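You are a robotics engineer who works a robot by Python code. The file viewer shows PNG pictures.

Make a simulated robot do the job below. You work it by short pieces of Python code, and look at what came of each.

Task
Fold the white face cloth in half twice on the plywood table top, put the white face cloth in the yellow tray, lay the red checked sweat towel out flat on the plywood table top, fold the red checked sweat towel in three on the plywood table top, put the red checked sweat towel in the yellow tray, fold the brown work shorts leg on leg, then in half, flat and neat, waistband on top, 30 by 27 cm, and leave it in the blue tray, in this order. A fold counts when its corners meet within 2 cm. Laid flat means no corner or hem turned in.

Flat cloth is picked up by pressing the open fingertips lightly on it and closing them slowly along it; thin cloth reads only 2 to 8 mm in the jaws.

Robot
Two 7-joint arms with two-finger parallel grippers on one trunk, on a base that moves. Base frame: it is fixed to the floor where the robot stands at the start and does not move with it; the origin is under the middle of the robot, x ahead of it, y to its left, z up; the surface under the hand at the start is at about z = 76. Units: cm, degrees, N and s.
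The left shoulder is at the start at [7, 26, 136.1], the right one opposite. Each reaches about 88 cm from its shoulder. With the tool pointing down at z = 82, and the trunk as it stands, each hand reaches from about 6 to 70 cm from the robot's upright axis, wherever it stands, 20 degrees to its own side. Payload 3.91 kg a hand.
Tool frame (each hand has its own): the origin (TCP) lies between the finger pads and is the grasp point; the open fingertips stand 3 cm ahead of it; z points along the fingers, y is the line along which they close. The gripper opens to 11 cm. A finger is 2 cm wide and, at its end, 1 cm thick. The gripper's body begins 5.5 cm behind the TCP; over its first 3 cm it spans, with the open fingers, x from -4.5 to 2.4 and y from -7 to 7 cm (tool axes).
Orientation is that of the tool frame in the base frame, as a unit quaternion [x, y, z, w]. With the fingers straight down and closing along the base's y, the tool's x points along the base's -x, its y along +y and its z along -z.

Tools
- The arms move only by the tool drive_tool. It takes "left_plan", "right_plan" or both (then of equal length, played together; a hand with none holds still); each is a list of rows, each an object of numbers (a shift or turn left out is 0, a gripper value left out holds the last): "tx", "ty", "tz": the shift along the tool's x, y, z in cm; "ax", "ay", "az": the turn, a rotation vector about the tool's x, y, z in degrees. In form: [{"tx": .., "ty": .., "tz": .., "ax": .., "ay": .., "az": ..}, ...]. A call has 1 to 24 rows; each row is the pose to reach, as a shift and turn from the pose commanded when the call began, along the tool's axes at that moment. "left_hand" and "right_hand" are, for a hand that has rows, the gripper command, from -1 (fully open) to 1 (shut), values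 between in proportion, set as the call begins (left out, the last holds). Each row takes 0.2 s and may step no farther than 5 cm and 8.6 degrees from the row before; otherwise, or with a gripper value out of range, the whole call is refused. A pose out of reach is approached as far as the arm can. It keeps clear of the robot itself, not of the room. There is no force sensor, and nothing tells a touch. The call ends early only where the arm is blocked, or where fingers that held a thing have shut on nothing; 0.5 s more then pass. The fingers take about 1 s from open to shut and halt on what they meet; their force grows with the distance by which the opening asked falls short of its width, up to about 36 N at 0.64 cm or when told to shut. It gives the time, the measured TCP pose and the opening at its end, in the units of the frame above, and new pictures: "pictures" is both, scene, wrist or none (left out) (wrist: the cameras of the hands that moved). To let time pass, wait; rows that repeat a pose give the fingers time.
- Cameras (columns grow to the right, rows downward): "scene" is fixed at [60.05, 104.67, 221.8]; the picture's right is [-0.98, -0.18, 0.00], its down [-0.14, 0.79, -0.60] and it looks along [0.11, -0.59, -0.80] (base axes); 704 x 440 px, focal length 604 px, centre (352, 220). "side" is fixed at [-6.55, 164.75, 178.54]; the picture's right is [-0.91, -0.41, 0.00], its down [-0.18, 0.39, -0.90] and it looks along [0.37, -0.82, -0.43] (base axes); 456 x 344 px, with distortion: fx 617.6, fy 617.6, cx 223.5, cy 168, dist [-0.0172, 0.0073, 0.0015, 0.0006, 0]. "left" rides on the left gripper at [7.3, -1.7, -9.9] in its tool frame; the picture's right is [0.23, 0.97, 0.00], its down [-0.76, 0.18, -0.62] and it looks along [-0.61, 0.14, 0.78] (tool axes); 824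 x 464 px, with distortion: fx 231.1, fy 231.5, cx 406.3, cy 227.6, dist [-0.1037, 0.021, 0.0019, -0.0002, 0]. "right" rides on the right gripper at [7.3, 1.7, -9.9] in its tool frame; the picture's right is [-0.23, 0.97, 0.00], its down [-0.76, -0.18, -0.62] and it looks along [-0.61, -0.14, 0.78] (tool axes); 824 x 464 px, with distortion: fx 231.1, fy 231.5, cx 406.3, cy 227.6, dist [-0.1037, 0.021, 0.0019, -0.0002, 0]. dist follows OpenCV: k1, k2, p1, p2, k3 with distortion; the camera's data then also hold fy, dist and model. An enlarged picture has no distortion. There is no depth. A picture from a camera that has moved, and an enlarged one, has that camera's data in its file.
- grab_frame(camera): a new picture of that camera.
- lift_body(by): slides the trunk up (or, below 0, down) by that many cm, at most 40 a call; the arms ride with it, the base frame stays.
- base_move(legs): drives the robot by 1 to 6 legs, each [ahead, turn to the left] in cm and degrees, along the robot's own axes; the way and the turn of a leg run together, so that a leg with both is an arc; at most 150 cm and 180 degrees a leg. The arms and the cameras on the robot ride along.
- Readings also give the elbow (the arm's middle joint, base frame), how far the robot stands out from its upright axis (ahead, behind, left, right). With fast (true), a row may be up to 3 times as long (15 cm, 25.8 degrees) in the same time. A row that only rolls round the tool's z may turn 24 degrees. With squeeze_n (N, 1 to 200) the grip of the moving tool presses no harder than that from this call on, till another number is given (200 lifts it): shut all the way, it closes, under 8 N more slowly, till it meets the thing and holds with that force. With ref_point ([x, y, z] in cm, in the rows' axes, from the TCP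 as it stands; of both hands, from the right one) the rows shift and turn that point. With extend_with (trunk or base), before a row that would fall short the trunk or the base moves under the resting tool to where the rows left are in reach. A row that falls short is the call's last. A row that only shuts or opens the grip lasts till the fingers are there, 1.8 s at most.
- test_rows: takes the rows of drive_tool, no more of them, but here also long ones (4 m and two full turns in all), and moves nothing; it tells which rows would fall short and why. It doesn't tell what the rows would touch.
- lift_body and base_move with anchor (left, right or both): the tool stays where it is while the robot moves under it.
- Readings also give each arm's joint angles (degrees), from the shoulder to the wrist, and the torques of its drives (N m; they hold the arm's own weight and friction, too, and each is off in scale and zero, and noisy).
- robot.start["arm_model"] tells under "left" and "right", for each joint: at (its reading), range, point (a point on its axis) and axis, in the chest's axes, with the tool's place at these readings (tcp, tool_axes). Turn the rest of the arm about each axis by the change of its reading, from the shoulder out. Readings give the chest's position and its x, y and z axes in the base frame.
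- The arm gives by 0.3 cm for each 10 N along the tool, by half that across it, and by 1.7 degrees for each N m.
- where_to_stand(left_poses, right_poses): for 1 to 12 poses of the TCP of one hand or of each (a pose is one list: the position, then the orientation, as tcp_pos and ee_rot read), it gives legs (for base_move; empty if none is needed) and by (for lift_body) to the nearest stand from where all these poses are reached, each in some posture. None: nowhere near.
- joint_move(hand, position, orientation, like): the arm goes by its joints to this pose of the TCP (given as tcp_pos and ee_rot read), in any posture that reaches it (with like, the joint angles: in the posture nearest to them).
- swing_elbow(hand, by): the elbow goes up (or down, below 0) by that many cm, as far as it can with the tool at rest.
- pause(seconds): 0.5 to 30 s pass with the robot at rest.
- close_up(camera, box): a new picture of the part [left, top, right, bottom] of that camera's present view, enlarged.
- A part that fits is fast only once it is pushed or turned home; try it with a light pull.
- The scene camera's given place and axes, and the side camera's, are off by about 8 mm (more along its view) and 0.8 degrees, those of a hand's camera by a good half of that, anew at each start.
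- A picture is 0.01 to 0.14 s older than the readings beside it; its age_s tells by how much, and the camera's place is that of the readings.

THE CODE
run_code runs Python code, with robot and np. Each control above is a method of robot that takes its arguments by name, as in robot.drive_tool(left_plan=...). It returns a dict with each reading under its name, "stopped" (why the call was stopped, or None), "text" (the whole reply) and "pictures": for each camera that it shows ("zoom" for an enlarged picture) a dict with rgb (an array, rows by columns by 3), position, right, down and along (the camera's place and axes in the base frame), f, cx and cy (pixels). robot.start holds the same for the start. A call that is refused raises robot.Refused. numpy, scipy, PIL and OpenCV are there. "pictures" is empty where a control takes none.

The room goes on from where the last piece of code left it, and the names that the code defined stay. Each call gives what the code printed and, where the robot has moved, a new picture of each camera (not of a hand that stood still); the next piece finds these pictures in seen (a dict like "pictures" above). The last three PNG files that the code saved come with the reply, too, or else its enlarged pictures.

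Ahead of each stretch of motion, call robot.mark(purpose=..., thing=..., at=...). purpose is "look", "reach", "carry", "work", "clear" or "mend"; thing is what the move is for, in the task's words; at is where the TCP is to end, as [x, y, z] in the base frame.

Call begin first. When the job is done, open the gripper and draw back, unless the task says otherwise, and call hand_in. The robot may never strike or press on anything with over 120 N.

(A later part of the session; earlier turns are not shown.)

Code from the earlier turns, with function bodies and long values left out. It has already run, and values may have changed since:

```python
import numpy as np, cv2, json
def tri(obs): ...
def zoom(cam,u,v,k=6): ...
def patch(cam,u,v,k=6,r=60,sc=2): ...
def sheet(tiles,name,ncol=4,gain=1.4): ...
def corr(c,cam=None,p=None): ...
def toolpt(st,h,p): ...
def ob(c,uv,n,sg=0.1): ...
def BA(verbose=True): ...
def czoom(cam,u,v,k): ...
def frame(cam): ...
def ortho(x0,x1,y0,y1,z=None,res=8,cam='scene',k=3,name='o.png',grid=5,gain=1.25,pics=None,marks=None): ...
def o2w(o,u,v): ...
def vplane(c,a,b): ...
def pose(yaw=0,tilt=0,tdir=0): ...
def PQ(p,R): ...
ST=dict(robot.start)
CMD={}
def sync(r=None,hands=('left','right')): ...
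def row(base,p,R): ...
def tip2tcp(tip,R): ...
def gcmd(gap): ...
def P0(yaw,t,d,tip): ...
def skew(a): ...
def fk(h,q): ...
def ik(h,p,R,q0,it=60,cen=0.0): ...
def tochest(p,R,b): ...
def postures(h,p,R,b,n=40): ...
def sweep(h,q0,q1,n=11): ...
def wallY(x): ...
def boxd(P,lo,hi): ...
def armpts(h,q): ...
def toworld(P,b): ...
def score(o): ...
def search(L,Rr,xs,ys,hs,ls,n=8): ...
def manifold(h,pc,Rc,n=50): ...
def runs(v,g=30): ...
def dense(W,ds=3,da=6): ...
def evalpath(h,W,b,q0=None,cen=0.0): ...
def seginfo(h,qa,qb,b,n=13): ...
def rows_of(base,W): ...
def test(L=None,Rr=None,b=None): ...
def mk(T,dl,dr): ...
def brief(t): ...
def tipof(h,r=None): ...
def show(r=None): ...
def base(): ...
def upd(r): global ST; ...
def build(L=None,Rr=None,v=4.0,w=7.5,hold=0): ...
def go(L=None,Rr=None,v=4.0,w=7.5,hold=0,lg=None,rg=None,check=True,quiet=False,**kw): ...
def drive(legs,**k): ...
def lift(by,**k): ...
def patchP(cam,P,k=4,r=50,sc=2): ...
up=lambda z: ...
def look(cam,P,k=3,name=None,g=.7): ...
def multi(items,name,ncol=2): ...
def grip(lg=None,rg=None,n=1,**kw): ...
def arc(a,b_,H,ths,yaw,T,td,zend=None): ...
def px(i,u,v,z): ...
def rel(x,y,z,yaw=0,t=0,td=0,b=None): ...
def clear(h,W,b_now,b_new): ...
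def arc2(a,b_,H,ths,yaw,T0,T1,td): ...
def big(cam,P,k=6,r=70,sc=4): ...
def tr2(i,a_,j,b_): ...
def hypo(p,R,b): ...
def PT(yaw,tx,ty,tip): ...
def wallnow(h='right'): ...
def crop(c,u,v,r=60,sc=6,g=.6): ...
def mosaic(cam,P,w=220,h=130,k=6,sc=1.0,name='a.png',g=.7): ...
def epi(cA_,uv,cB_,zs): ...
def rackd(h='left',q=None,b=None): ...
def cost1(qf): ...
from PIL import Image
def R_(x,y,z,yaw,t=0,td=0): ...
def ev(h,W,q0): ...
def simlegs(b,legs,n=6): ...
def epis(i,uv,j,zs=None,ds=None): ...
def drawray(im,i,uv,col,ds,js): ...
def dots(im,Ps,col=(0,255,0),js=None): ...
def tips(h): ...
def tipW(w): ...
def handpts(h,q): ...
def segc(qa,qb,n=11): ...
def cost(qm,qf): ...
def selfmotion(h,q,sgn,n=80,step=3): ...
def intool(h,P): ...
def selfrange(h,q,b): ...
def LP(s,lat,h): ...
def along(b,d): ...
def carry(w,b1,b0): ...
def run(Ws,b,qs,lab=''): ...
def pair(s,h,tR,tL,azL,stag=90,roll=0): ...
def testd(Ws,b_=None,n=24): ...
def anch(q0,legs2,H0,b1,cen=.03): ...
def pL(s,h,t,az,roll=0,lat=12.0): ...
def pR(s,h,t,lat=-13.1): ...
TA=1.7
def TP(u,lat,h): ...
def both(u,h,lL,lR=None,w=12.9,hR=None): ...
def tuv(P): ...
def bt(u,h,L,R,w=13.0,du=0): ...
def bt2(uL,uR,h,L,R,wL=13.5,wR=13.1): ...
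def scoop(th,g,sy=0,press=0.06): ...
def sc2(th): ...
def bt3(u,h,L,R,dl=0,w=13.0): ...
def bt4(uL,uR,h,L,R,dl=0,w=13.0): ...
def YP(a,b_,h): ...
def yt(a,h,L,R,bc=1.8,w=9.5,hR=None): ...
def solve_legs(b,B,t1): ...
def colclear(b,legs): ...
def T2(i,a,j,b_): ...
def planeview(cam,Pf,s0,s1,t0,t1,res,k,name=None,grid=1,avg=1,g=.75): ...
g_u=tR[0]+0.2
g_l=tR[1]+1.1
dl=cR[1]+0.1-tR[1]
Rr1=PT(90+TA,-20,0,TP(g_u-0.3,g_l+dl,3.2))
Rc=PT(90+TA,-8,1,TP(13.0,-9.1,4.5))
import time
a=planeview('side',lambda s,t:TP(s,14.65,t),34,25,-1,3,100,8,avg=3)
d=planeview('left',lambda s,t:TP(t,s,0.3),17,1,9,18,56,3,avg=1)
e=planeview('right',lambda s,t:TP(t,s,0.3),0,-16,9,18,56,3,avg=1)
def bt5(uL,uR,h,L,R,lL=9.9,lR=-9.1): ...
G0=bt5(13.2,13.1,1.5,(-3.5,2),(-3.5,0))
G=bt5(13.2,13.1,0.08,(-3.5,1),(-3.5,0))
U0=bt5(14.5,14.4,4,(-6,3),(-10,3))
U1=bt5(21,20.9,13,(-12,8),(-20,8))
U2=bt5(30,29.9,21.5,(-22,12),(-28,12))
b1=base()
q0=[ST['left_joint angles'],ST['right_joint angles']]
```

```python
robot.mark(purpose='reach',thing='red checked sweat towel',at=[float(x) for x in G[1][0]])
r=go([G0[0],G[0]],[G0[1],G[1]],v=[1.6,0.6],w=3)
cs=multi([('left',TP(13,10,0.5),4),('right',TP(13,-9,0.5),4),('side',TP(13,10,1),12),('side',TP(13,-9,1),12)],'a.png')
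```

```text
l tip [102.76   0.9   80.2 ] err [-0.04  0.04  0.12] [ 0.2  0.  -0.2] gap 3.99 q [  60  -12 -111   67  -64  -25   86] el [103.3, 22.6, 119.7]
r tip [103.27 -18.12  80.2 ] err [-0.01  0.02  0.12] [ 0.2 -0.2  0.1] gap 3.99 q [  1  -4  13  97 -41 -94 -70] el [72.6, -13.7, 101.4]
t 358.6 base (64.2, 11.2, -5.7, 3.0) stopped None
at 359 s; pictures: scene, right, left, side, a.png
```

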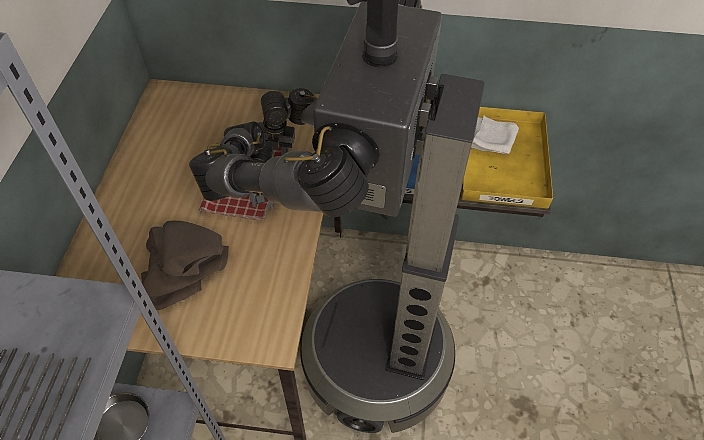

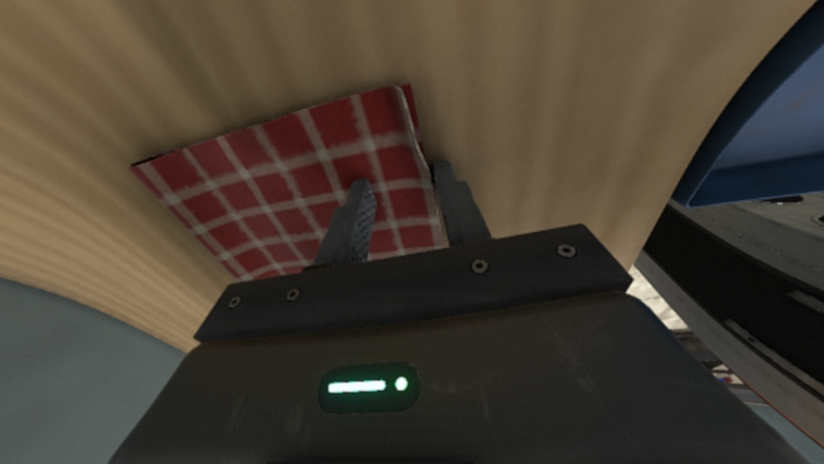

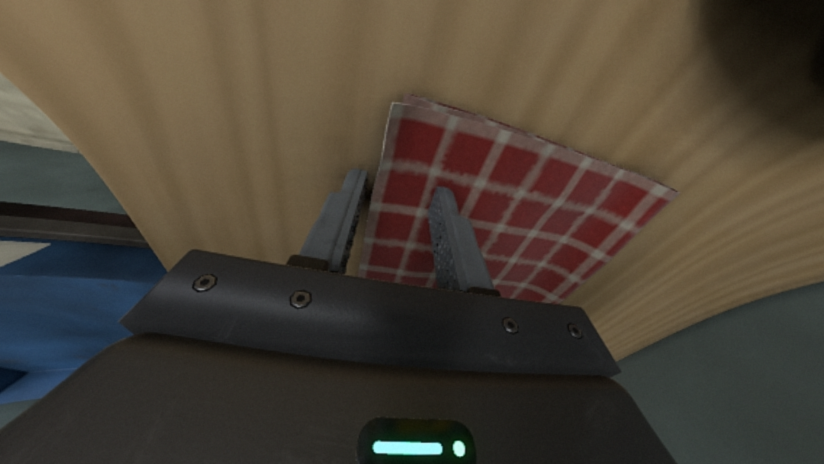

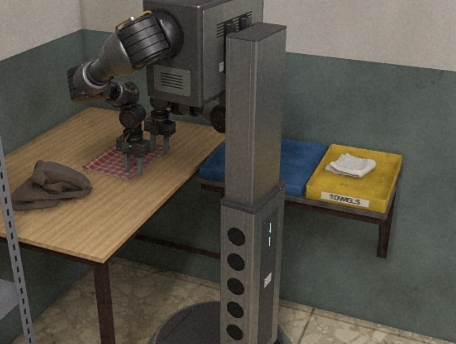

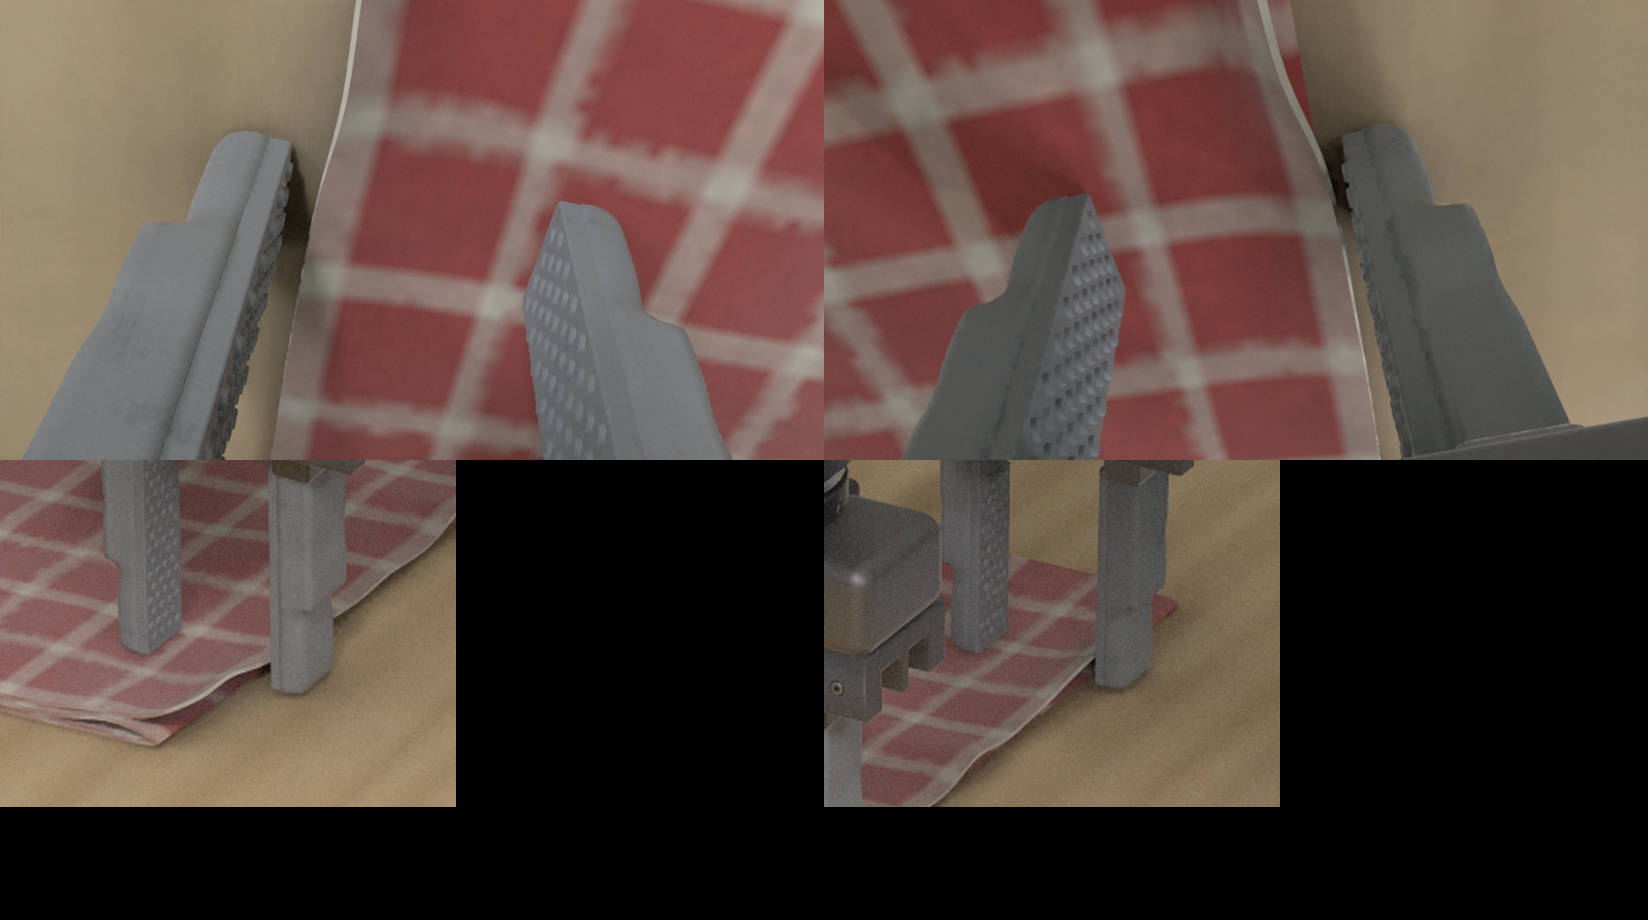

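```python
G2=bt5(13.2,13.1,0.0,(-3.5,1),(-3.5,0))
r=go([G2[0]],[G2[1]],v=0.1,lg=2.4,rg=2.4,hold=1,squeeze_n=7,quiet=True)
show()
cs=multi([('left',TP(13,11,0.5),4),('right',TP(13,-10,0.5),4),('side',TP(13,11,1),12),('side',TP(13,-9,1),12)],'a.png')
```

```text
l tip [102.7    0.88  80.2 ] err [-0.11  0.02  0.2 ] [ 0.2 -0.2 -0.3] gap 2.33 q [  59  -12 -111   67  -64  -25   86] el [103.3, 22.6, 119.6]
r tip [103.26 -18.09  80.19] err [-0.03  0.06  0.19] [ 0.1 -0.4  0. ] gap 2.42 q [  1  -4  13  97 -41 -94 -69] el [72.5, -13.69, 101.4]
t 360.6 base (64.2, 11.2, -5.7, 3.0) stopped None
at 361 s; pictures: scene, right, left, side, a.png
```

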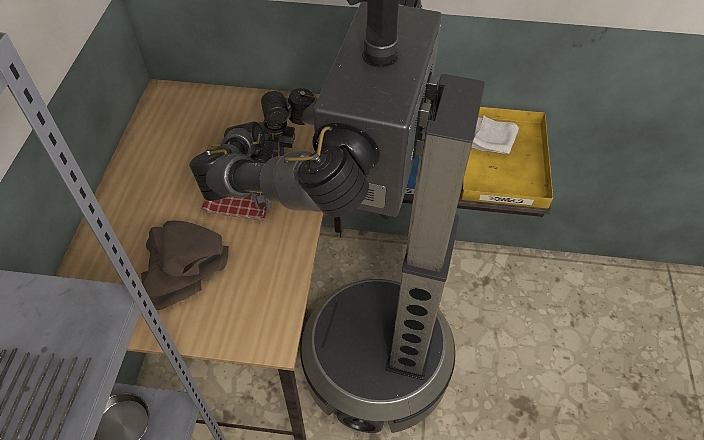

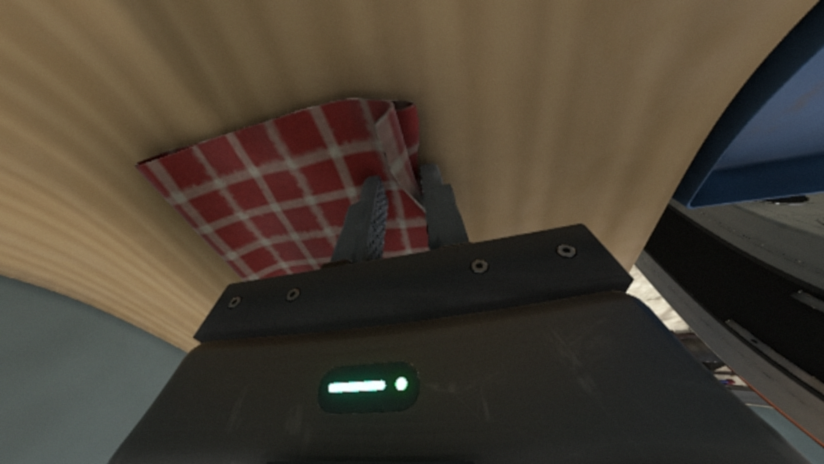

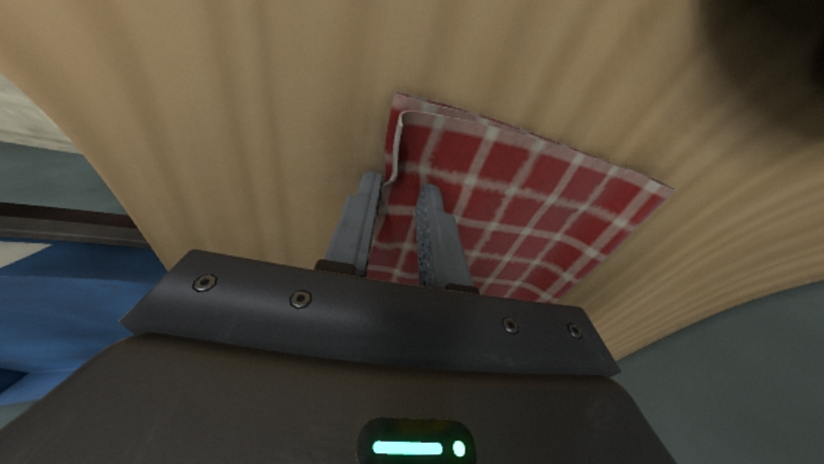

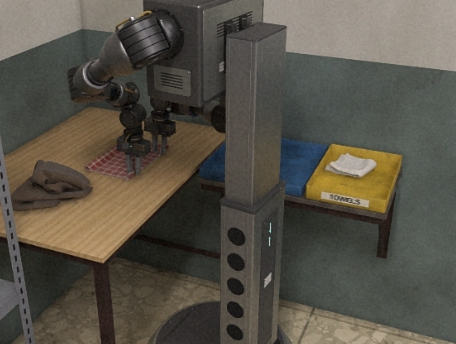

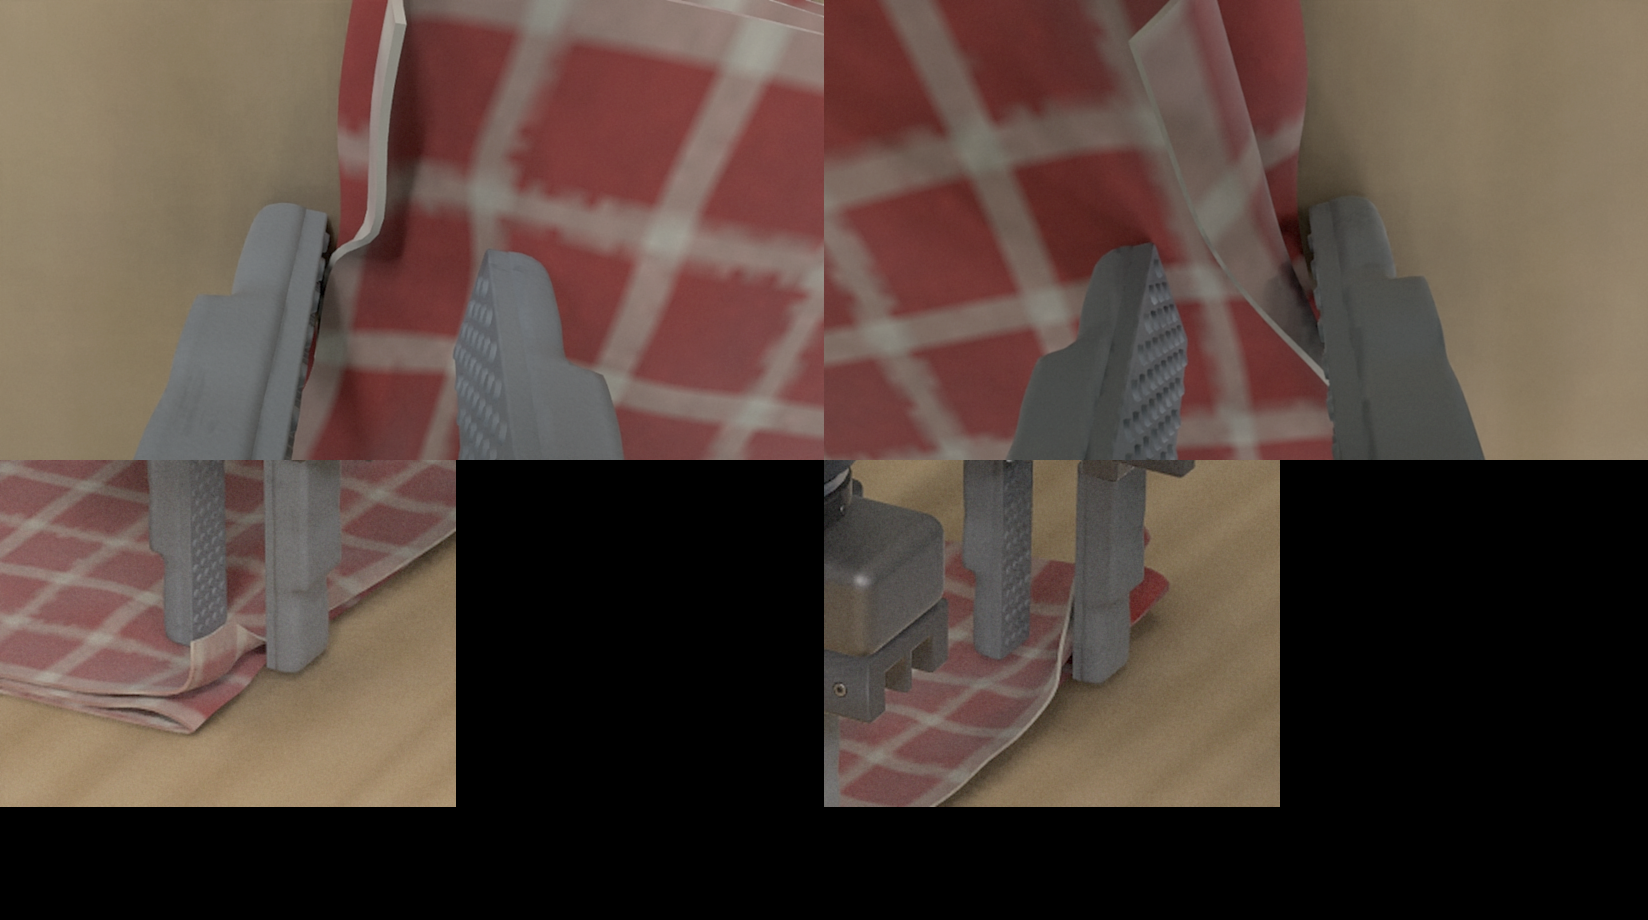

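```python
cs=multi([('left',TP(13,12,0.5),2.8),('right',TP(13,-11.5,0.5),2.8),('scene',TP(13,11,1),12),('scene',TP(13,-10,1),12)],'a.png')
c=mosaic('side',TP(13,0,1),w=60,h=46,k=6,sc=3,name='b.png')
```

```text
at 361 s; pictures: a.png, b.png
```

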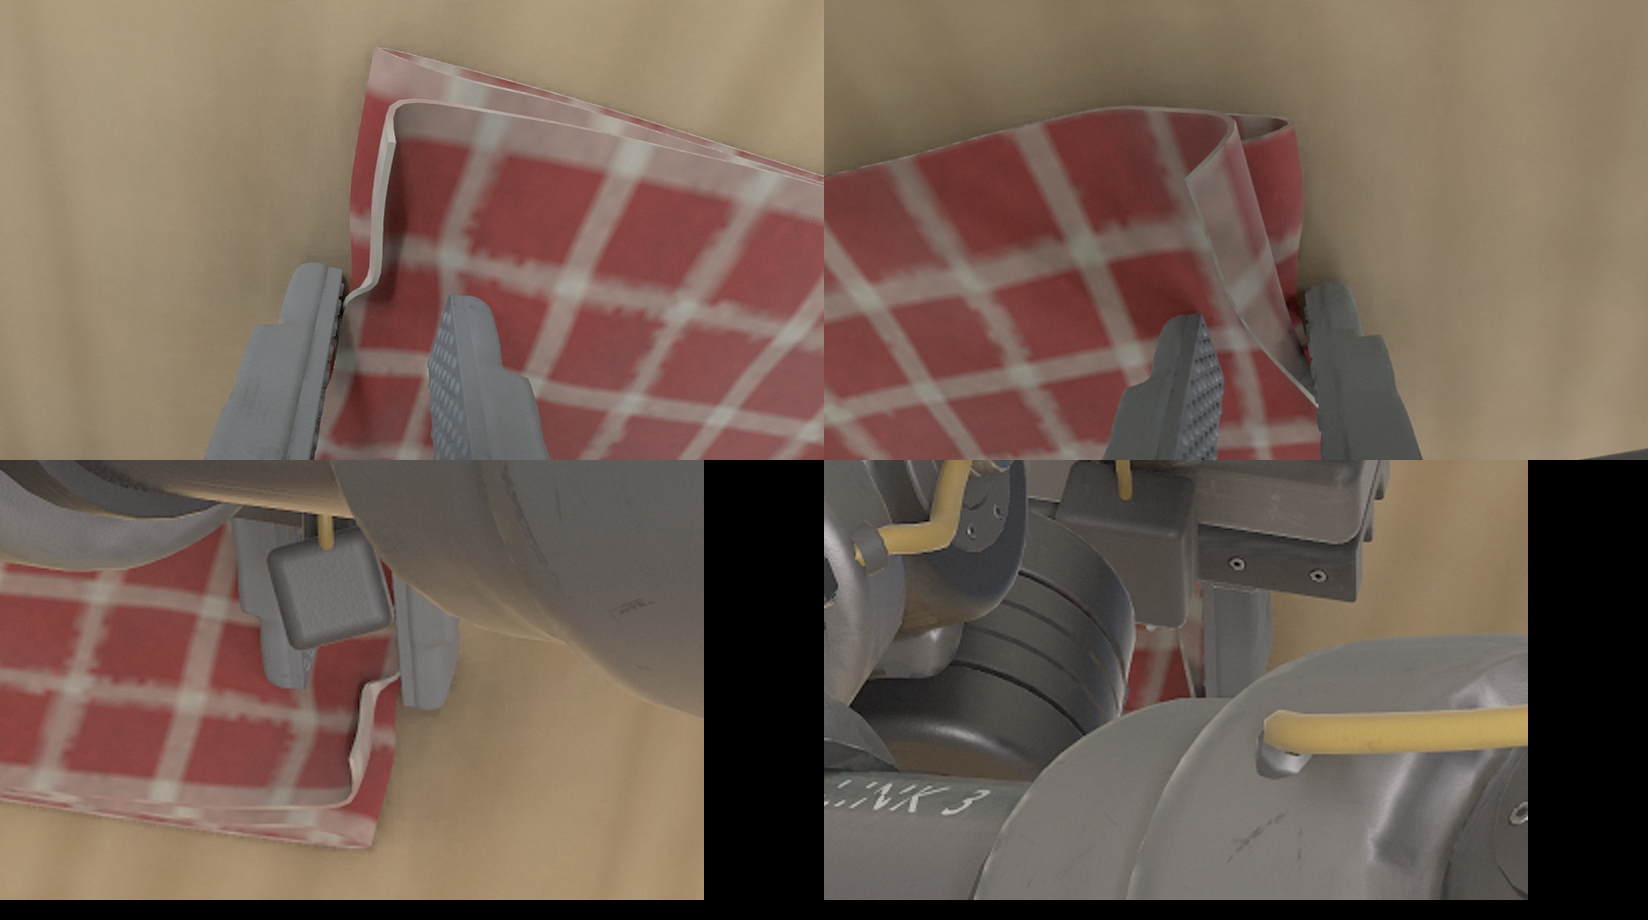

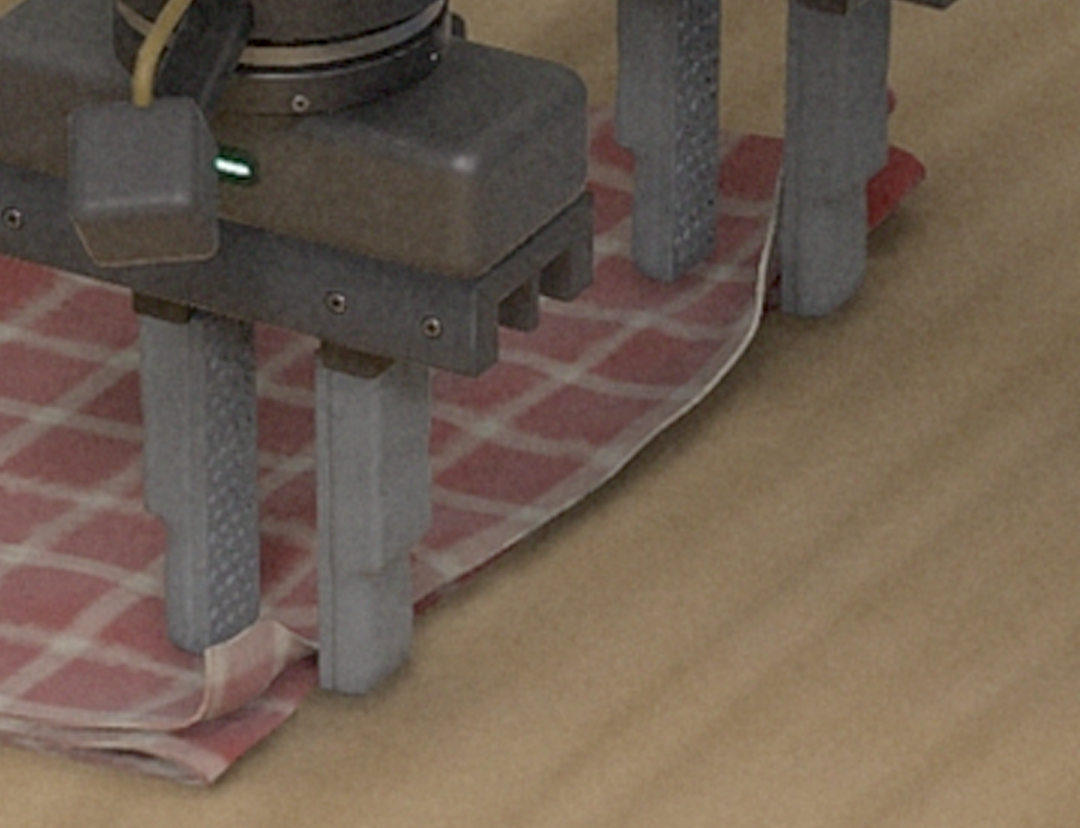

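```python
robot.mark(purpose='mend',thing='red checked sweat towel',at=[float(x) for x in G2[1][0]])
G3=bt5(12.6,12.5,0.07,(-1.5,1),(-1.5,0))
r=go([G3[0]],[G3[1]],v=0.2,w=1,lg=4.6,rg=4.6,squeeze_n=15)
cs=multi([('left',TP(18,11,0.5),2.2),('right',TP(18,-10,0.5),2.2),('side',TP(14,10,1),10),('side',TP(29,14,1),14)],'a.png')
```

```text
l tip [102.25   0.91  80.22] err [0.04 0.09 0.15] [-0.2 -0.1 -0.2] gap 4.64 q [  60  -12 -112   67  -63  -22   86] el [103.5, 22.7, 120.0]
r tip [102.69 -18.06  80.21] err [0.01 0.1  0.14] [ 0.2 -0.3  0. ] gap 4.62 q [  1  -5  14  96 -41 -97 -70] el [72.8, -13.2, 101.5]
t 361.5 base (64.2, 11.2, -5.7, 3.0) stopped None
at 362 s; pictures: scene, right, left, side, a.png
```

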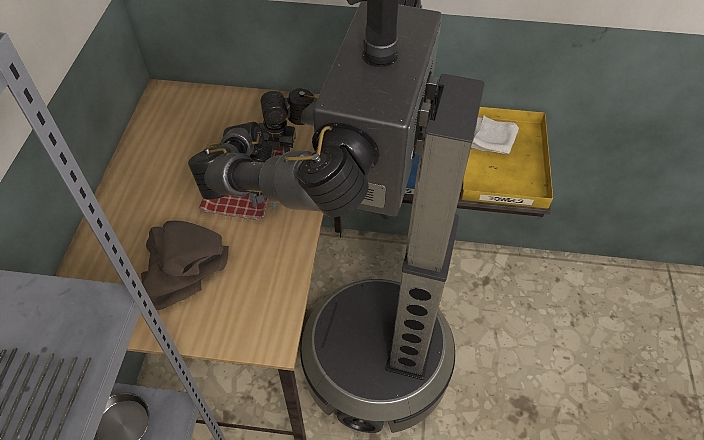

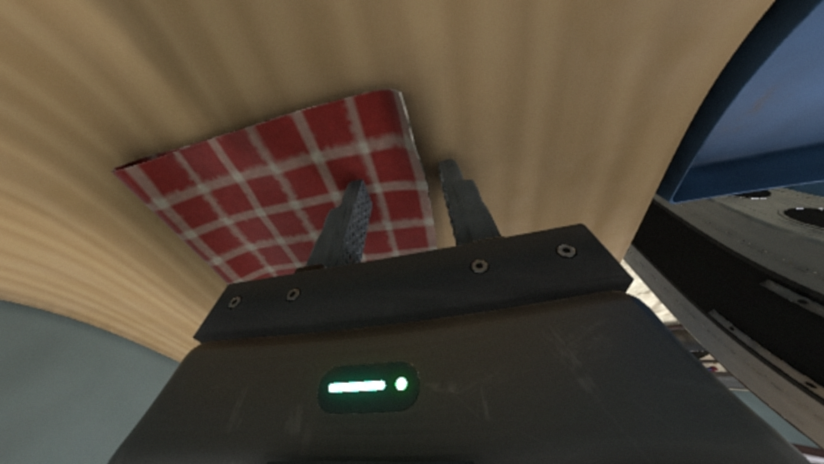

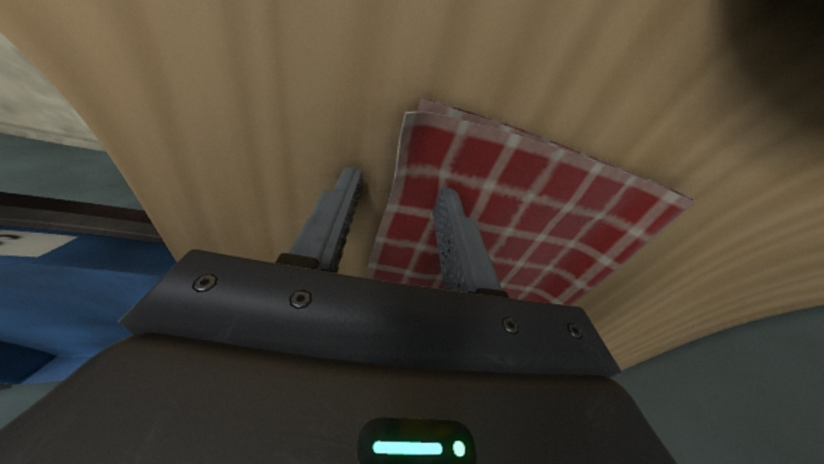

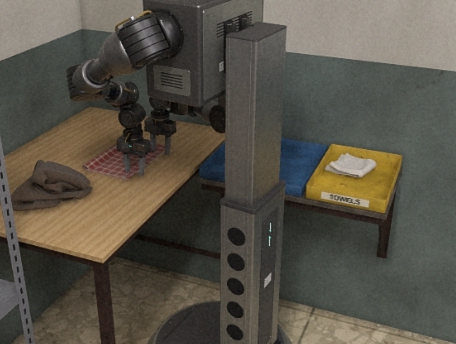

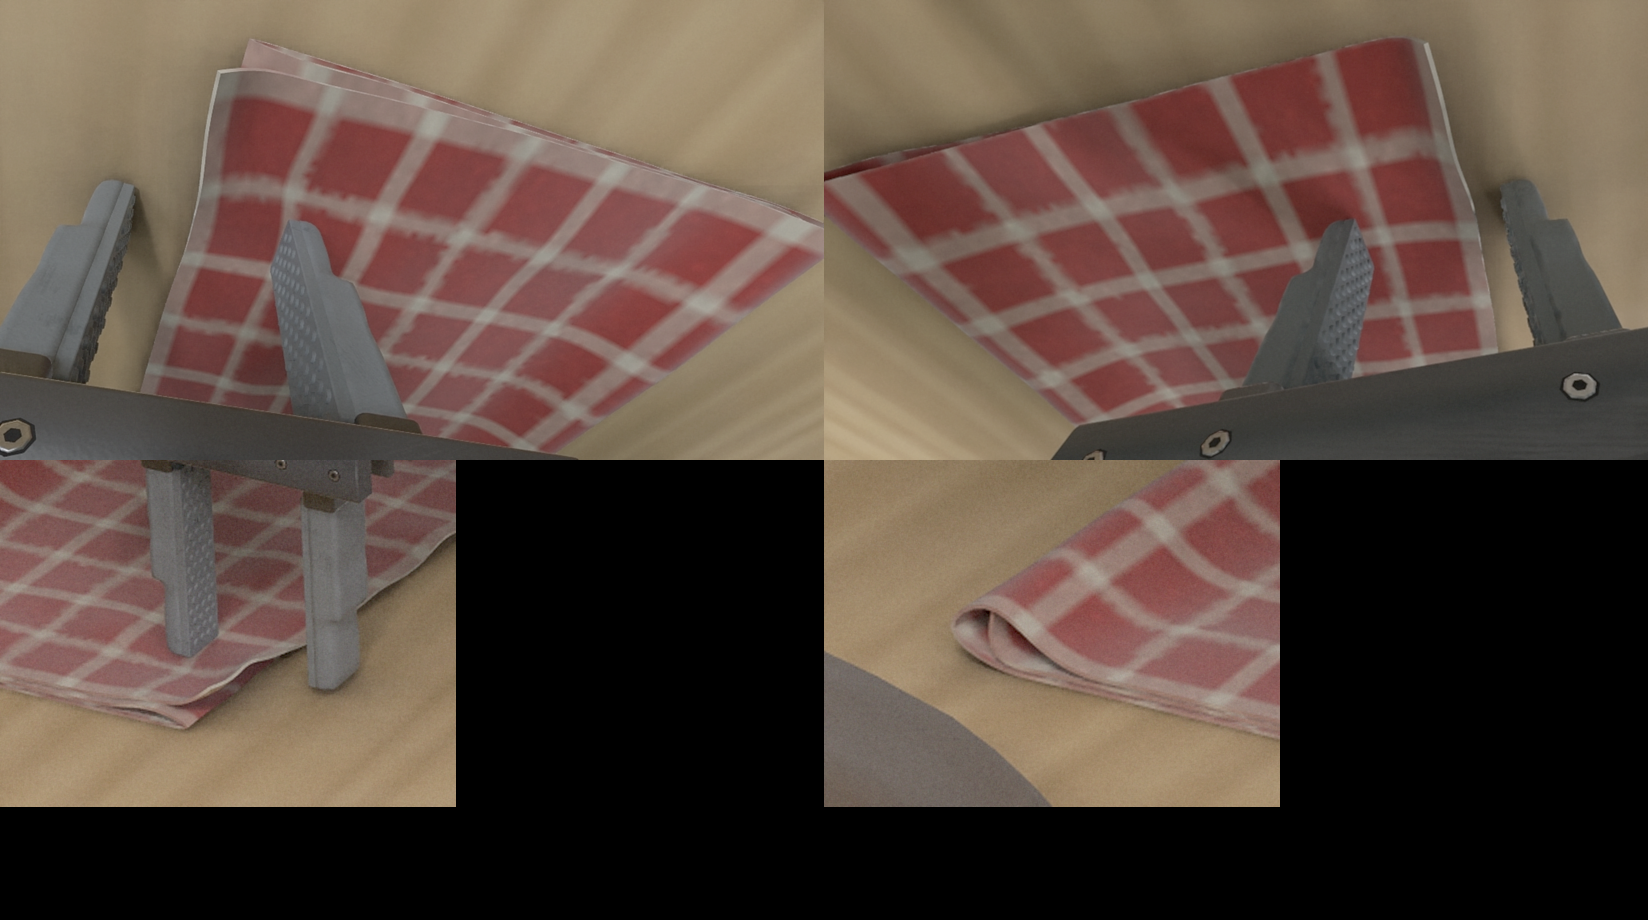

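```python
def gapL():
    global cs
    cs=multi([('left',TP(*(tuv(tipof('left'))[:2]+[0,4]),0.5),4),('right',TP(*(tuv(tipof('right'))[:2]+[0,-4]),0.5),4)],'a.png'); return np.array(Image.open('a.png'))
im0=gapL()
robot.mark(purpose='carry',thing='red checked sweat towel',at=[84.0,-7.0,83.1])
G4=bt5(11.4,11.3,0.04,(-1.5,1),(-1.5,0),11.5,-7.5)
r=go([G4[0]],[G4[1]],v=0.7,w=1)
im1=gapL(); Image.fromarray(np.vstack([im0,im1])).save('a.png')
```

```text
l tip [100.93   2.31  80.21] err [-0.04 -0.06  0.17] [-0.4 -0.1 -0.4] gap 4.64 q [  60  -10 -112   72  -64  -25   89] el [103.9, 24.2, 119.5]
r tip [101.43 -16.58  80.19] err [-0.01  0.01  0.15] [ 0.2 -0.4  0. ] gap 4.62 q [ -1  -5  12  99 -41 -97 -68] el [71.3, -12.7, 101.4]
t 362.5 base (64.2, 11.2, -5.7, 3.0) stopped None
at 363 s; pictures: scene, right, left, side, a.png
```

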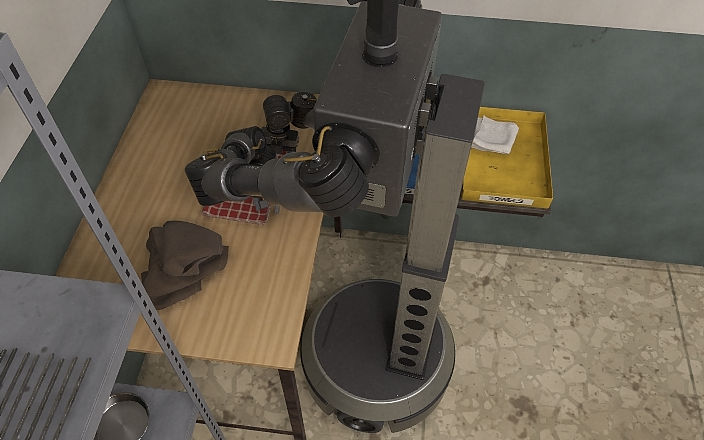

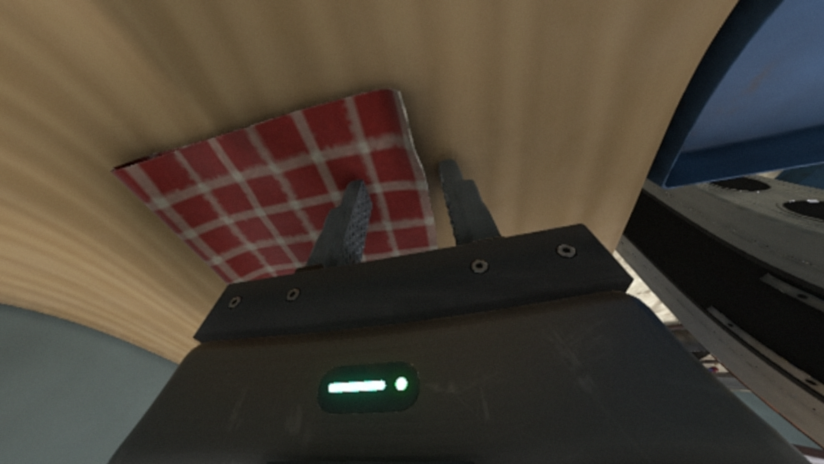

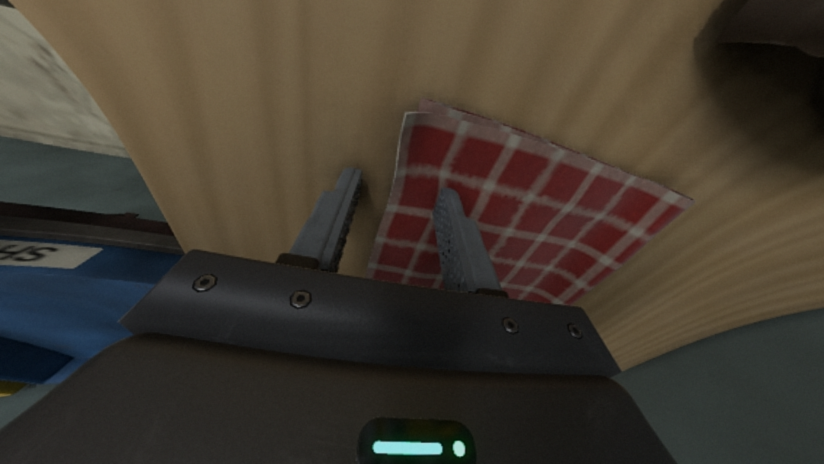

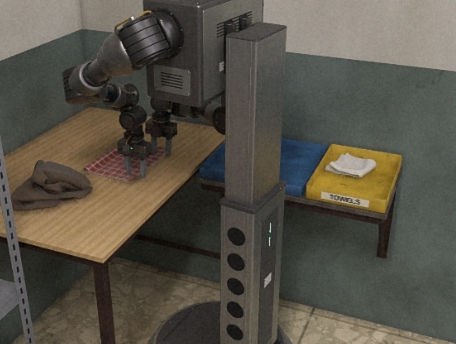

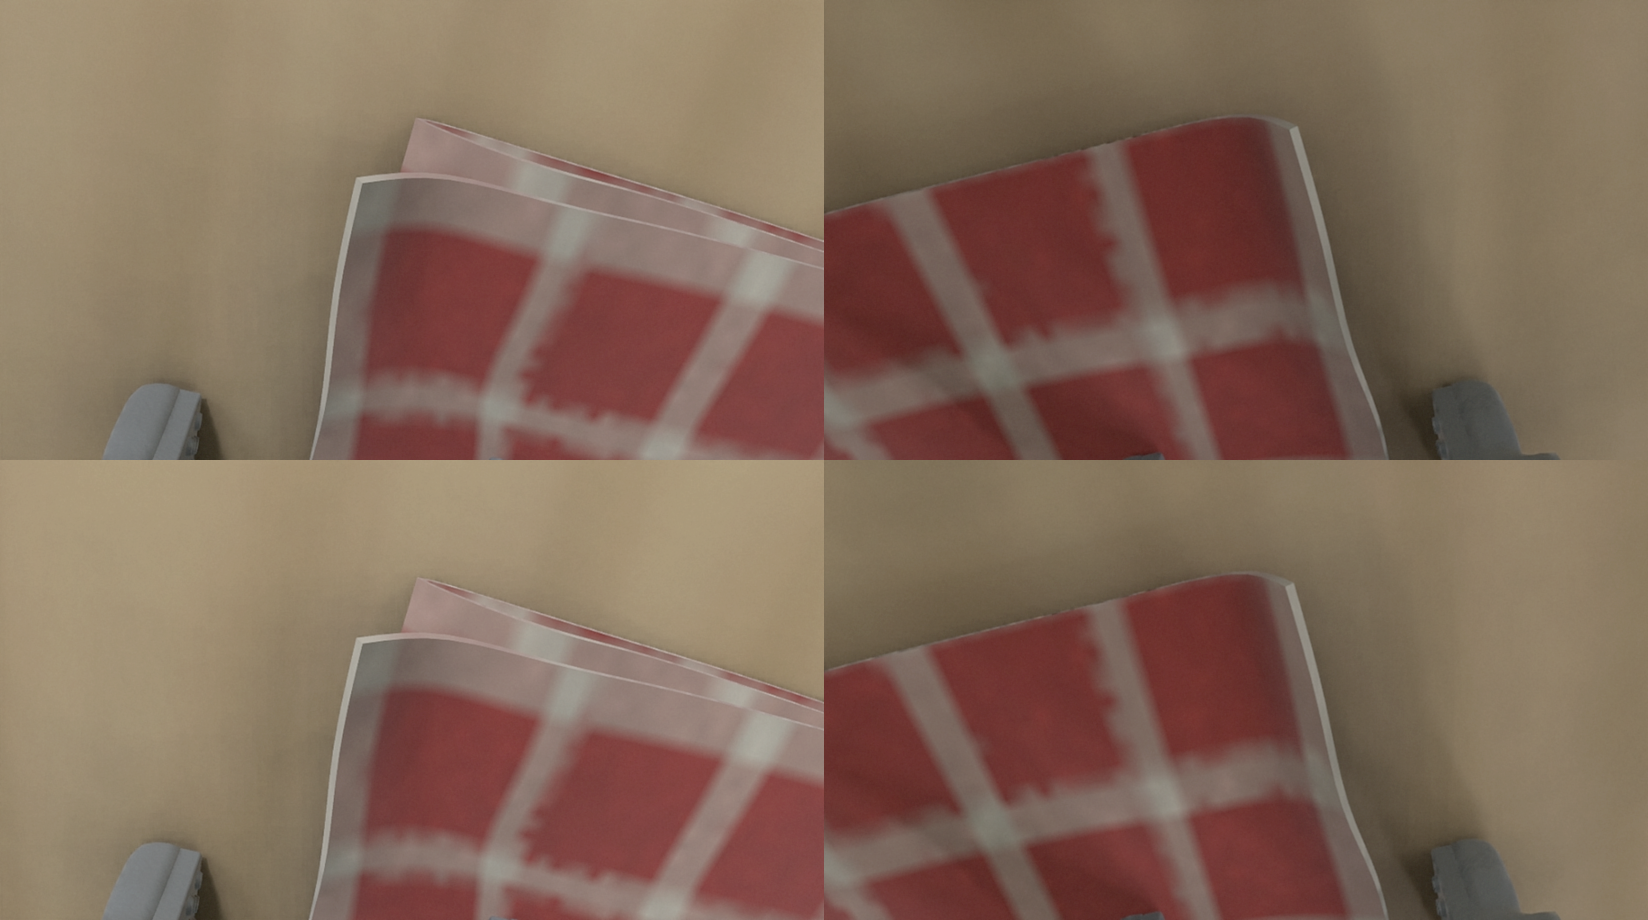

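```python
def uedge(lat): return -4.74-0.0124*lat
def piv(du,h,t,g,lL=21.4,lR=2.4,ty=(1,0)):
    out=[]
    for yaw,lat,ly in((270,lL,ty[0]),(90,lR,ty[1])):
        tt=np.radians(t); u=uedge(lat)+du-g/2*np.cos(tt); hh=h-g/2*np.sin(tt)
        out.append(P0(yaw+TA,float(np.hypot(t,ly)),float(np.degrees(np.arctan2(ly,-t)))+TA,TP(u,lat,hh)))
    return tuple(out)
b1=base(); q0=[ST['left_joint angles'],ST['right_joint angles']]
b2=along(b1,-14.5); H2=tuple(carry(CMD[h],b1,b2) for h in('left','right'))
print([np.round(tuv(tipW(w)),2) for w in H2])
D1=piv(3.2,0.1,1.5,4.6,20.4,1.4); D2=piv(-0.4,0.1,1.5,4.6)
q1=run([H2,D1,D2],b2,q0,'drag'); print(test([H2[0],D1[0],D2[0]],[H2[1],D1[1],D2[1]],b2))
for back in(14,20,26):
    qa,b3=anch(q1,[[-back,0]],D2,b2,0.0)
    T1=piv(-0.4,0.45,50,4.6); T2_=piv(-0.5,0.45,50,0.4)
    V1=piv(5,8,42,0.4); V2=piv(12,21,32,0.4,ty=(10,8))
    q3=run([D2,T1,T2_,V1,V2],b3,qa,'tilt')
```

```text
[array([-2.98, 13.37,  0.04]), array([-3.08, -5.63,  0.04])]
drag l (0.0, 14, 56, 14) [  54    3 -108   92  -70  -38   96] el [ 89.  34. 116.] rack 26.1
drag r (0.0, 18, 34, 10) [ -8  -2  -7 105 -32 -96 -59] el [ 52. -12. 101.] rack 
every row is in reach
anch [35.8 14.  -5.7  3. ] [  61.    0. -106.   67.  -62.  -22.   73.] [ 13.  -3.  -6.  81. -30. -93. -61.] rack 27.3 wall 40.6 err 0.0
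tilt l (0.0, 0, 64, 10) [ 34  -6 -18  90 -84 -90  21] el [ 68.  32. 109.] rack 35.5
tilt r (0.0, 20, 27, 9) [ 27   5 -24  98 -17 -93 -57] el [ 60. -17. 107.] rack 
anch [29.9 14.6 -5.7  3. ] [  63.   -5. -107.   49.  -60.  -12.   62.] [ 23.  -2.  -8.  66. -28. -88. -62.] rack 27.8 wall 40.7 err 0.0
tilt l (0.0, 15, 64, 14) [ 58   9 -58  77 -69 -60  42] el [ 72.  40. 120.] rack 35.9
tilt r (0.0, 21, 30, 10) [ 36   4 -23  84 -23 -86 -53] el [ 58. -16. 110.] rack 
anch [23.9 15.2 -5.7  3. ] [  62.  -21. -139.   14.  -50.   24.   64.] [ 35.  -2. -11.  46. -24. -79. -64.] rack 28.4 wall 40.7 err 0.0
tilt l (0.0, 4, 63, 13) [ 65   6 -66  61 -56 -48  32] el [ 68.  38. 124.] rack 38.3
tilt r (0.0, 21, 33, 12) [ 45   3 -26  66 -23 -77 -51] el [ 57. -15. 114.] rack
at 363 s; pictures: scene, side
```

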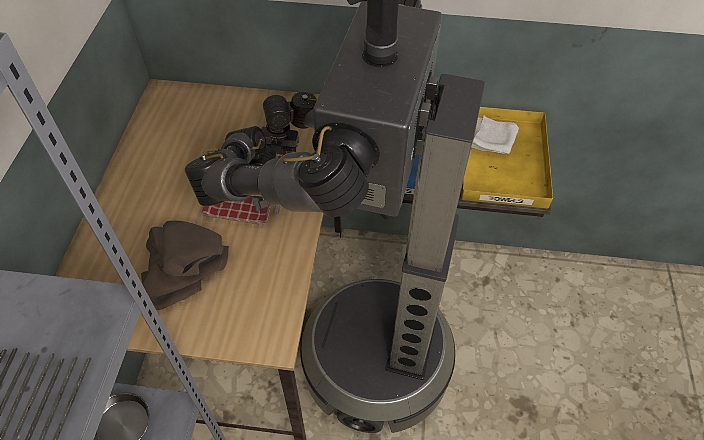

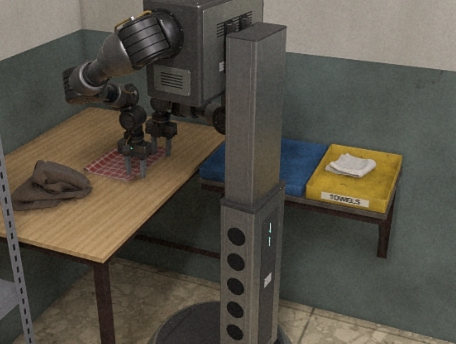

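```python
keep={h:CMD[h] for h in CMD}
r=drive([[-14.5,0]])
print([np.round(tuv(tipof(h)),2) for h in('left','right')])
im2=gapL(); Image.fromarray(np.vstack([im1,im2])).save('a.png')
```

```text
l tip [86.61  3.85 80.21] err [0. 0. 0.] [0. 0. 0.] gap 4.62 q [  60  -10 -112   72  -64  -25   89] el [89.5, 25.7, 119.5]
r tip [ 87.13 -15.09  80.19] err [0. 0. 0.] [0. 0. 0.] gap 4.6 q [ -1  -6  12  99 -41 -97 -69] el [57.0, -11.2, 101.4]
t 364.0 base (50.0, 12.7, -5.7, 3.0) stopped None
[array([-2.9 , 13.39,  0.21]), array([-2.94, -5.56,  0.19])]
at 364 s; pictures: scene, right, left, side, a.png
```

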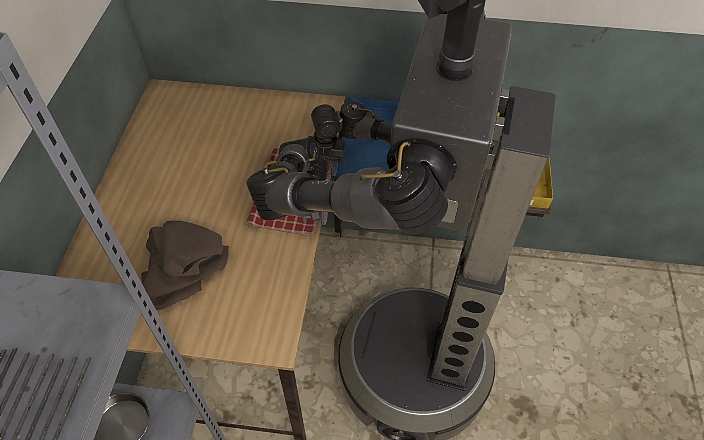

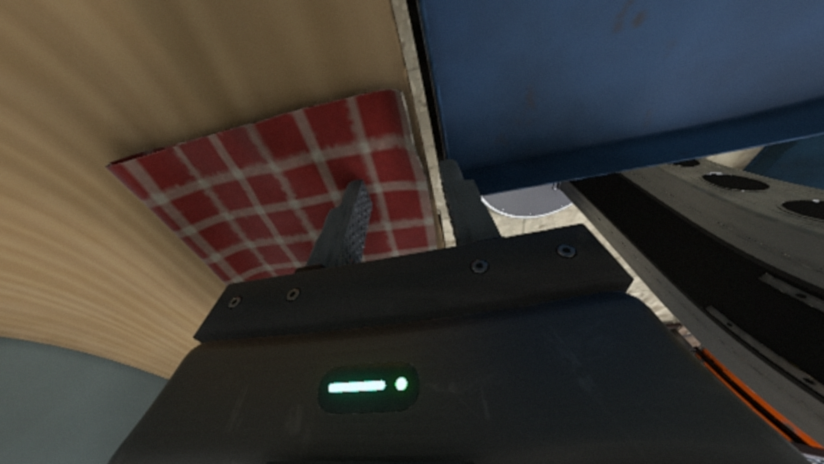

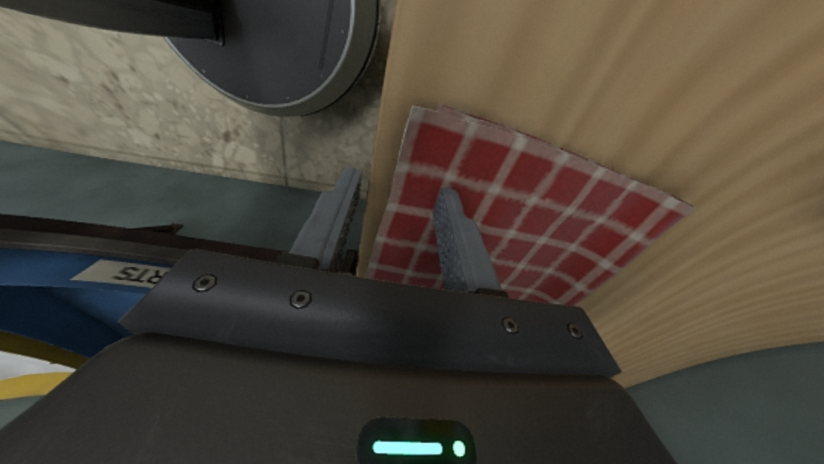

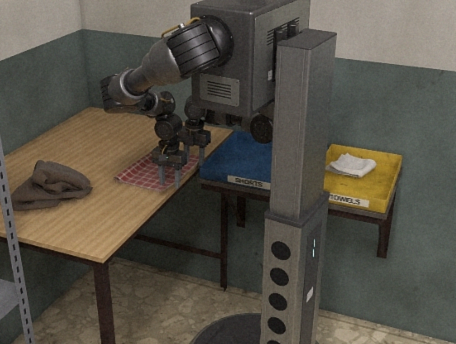

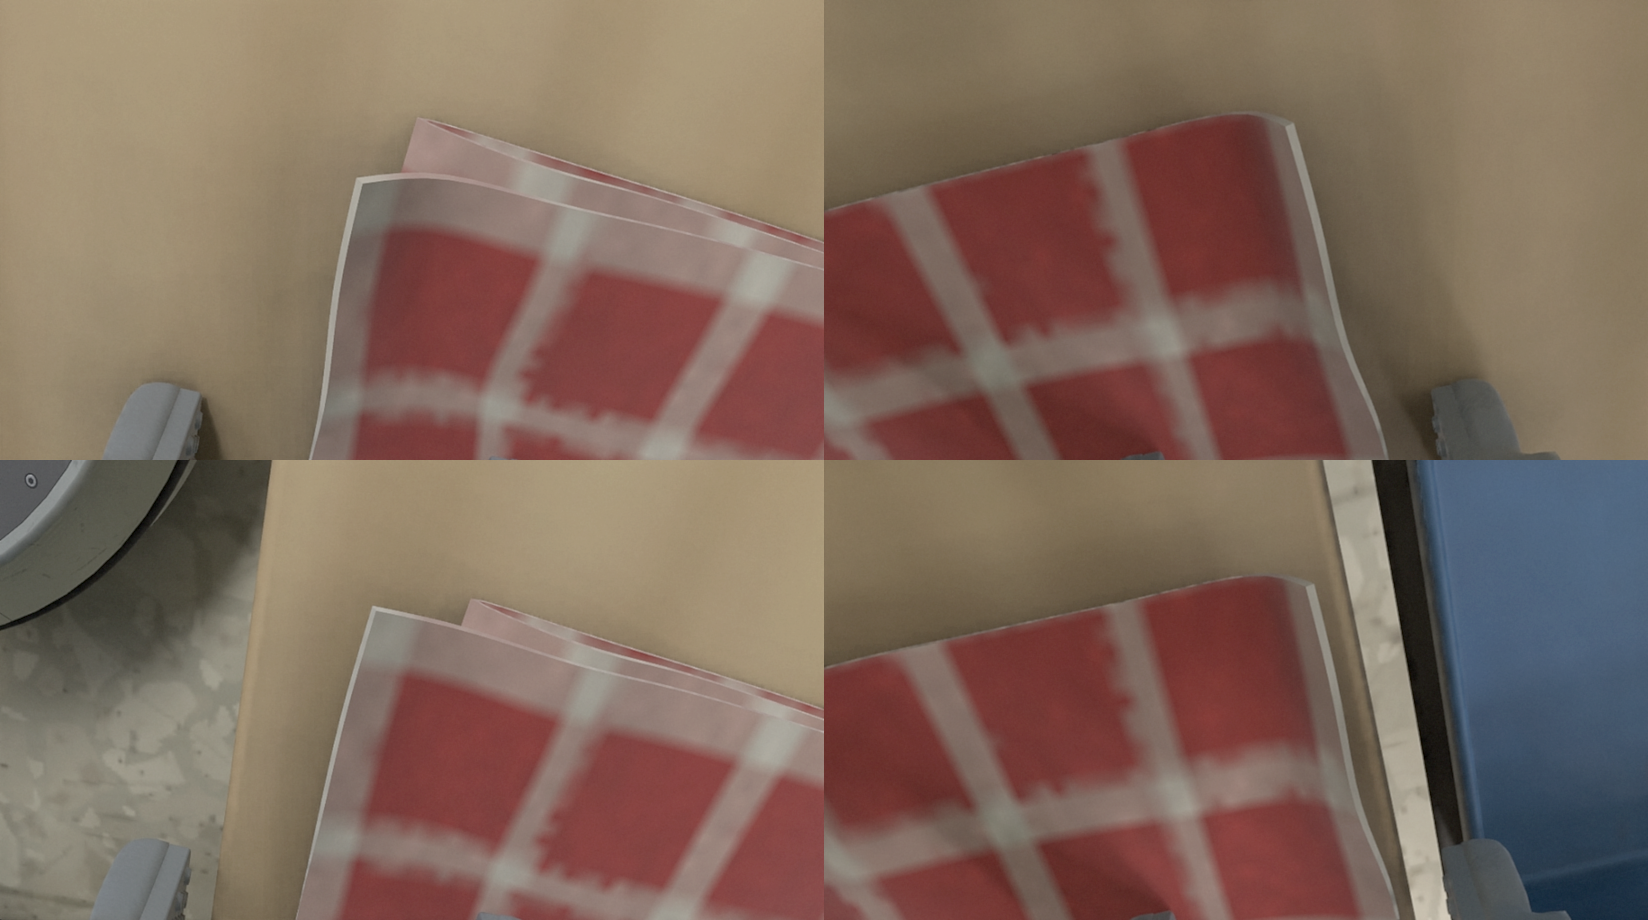

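```python
cs=multi([('left',TP(-2.5,18,0.5),5),('side',TP(-2.5,18,0.5),14),('right',TP(-2.5,-10,0.5),5),('scene',TP(-2.5,18,0.5),14),('left',TP(14,18,0.5),6),('side',TP(14,18,0.5),14)],'a.png')
a=planeview('side',lambda s,t:TP(s,18.4,t),18,-5,-1,3,60,6,avg=3)
Image.fromarray(a).save('b.png')
```

```text
at 364 s; pictures: a.png, b.png
```

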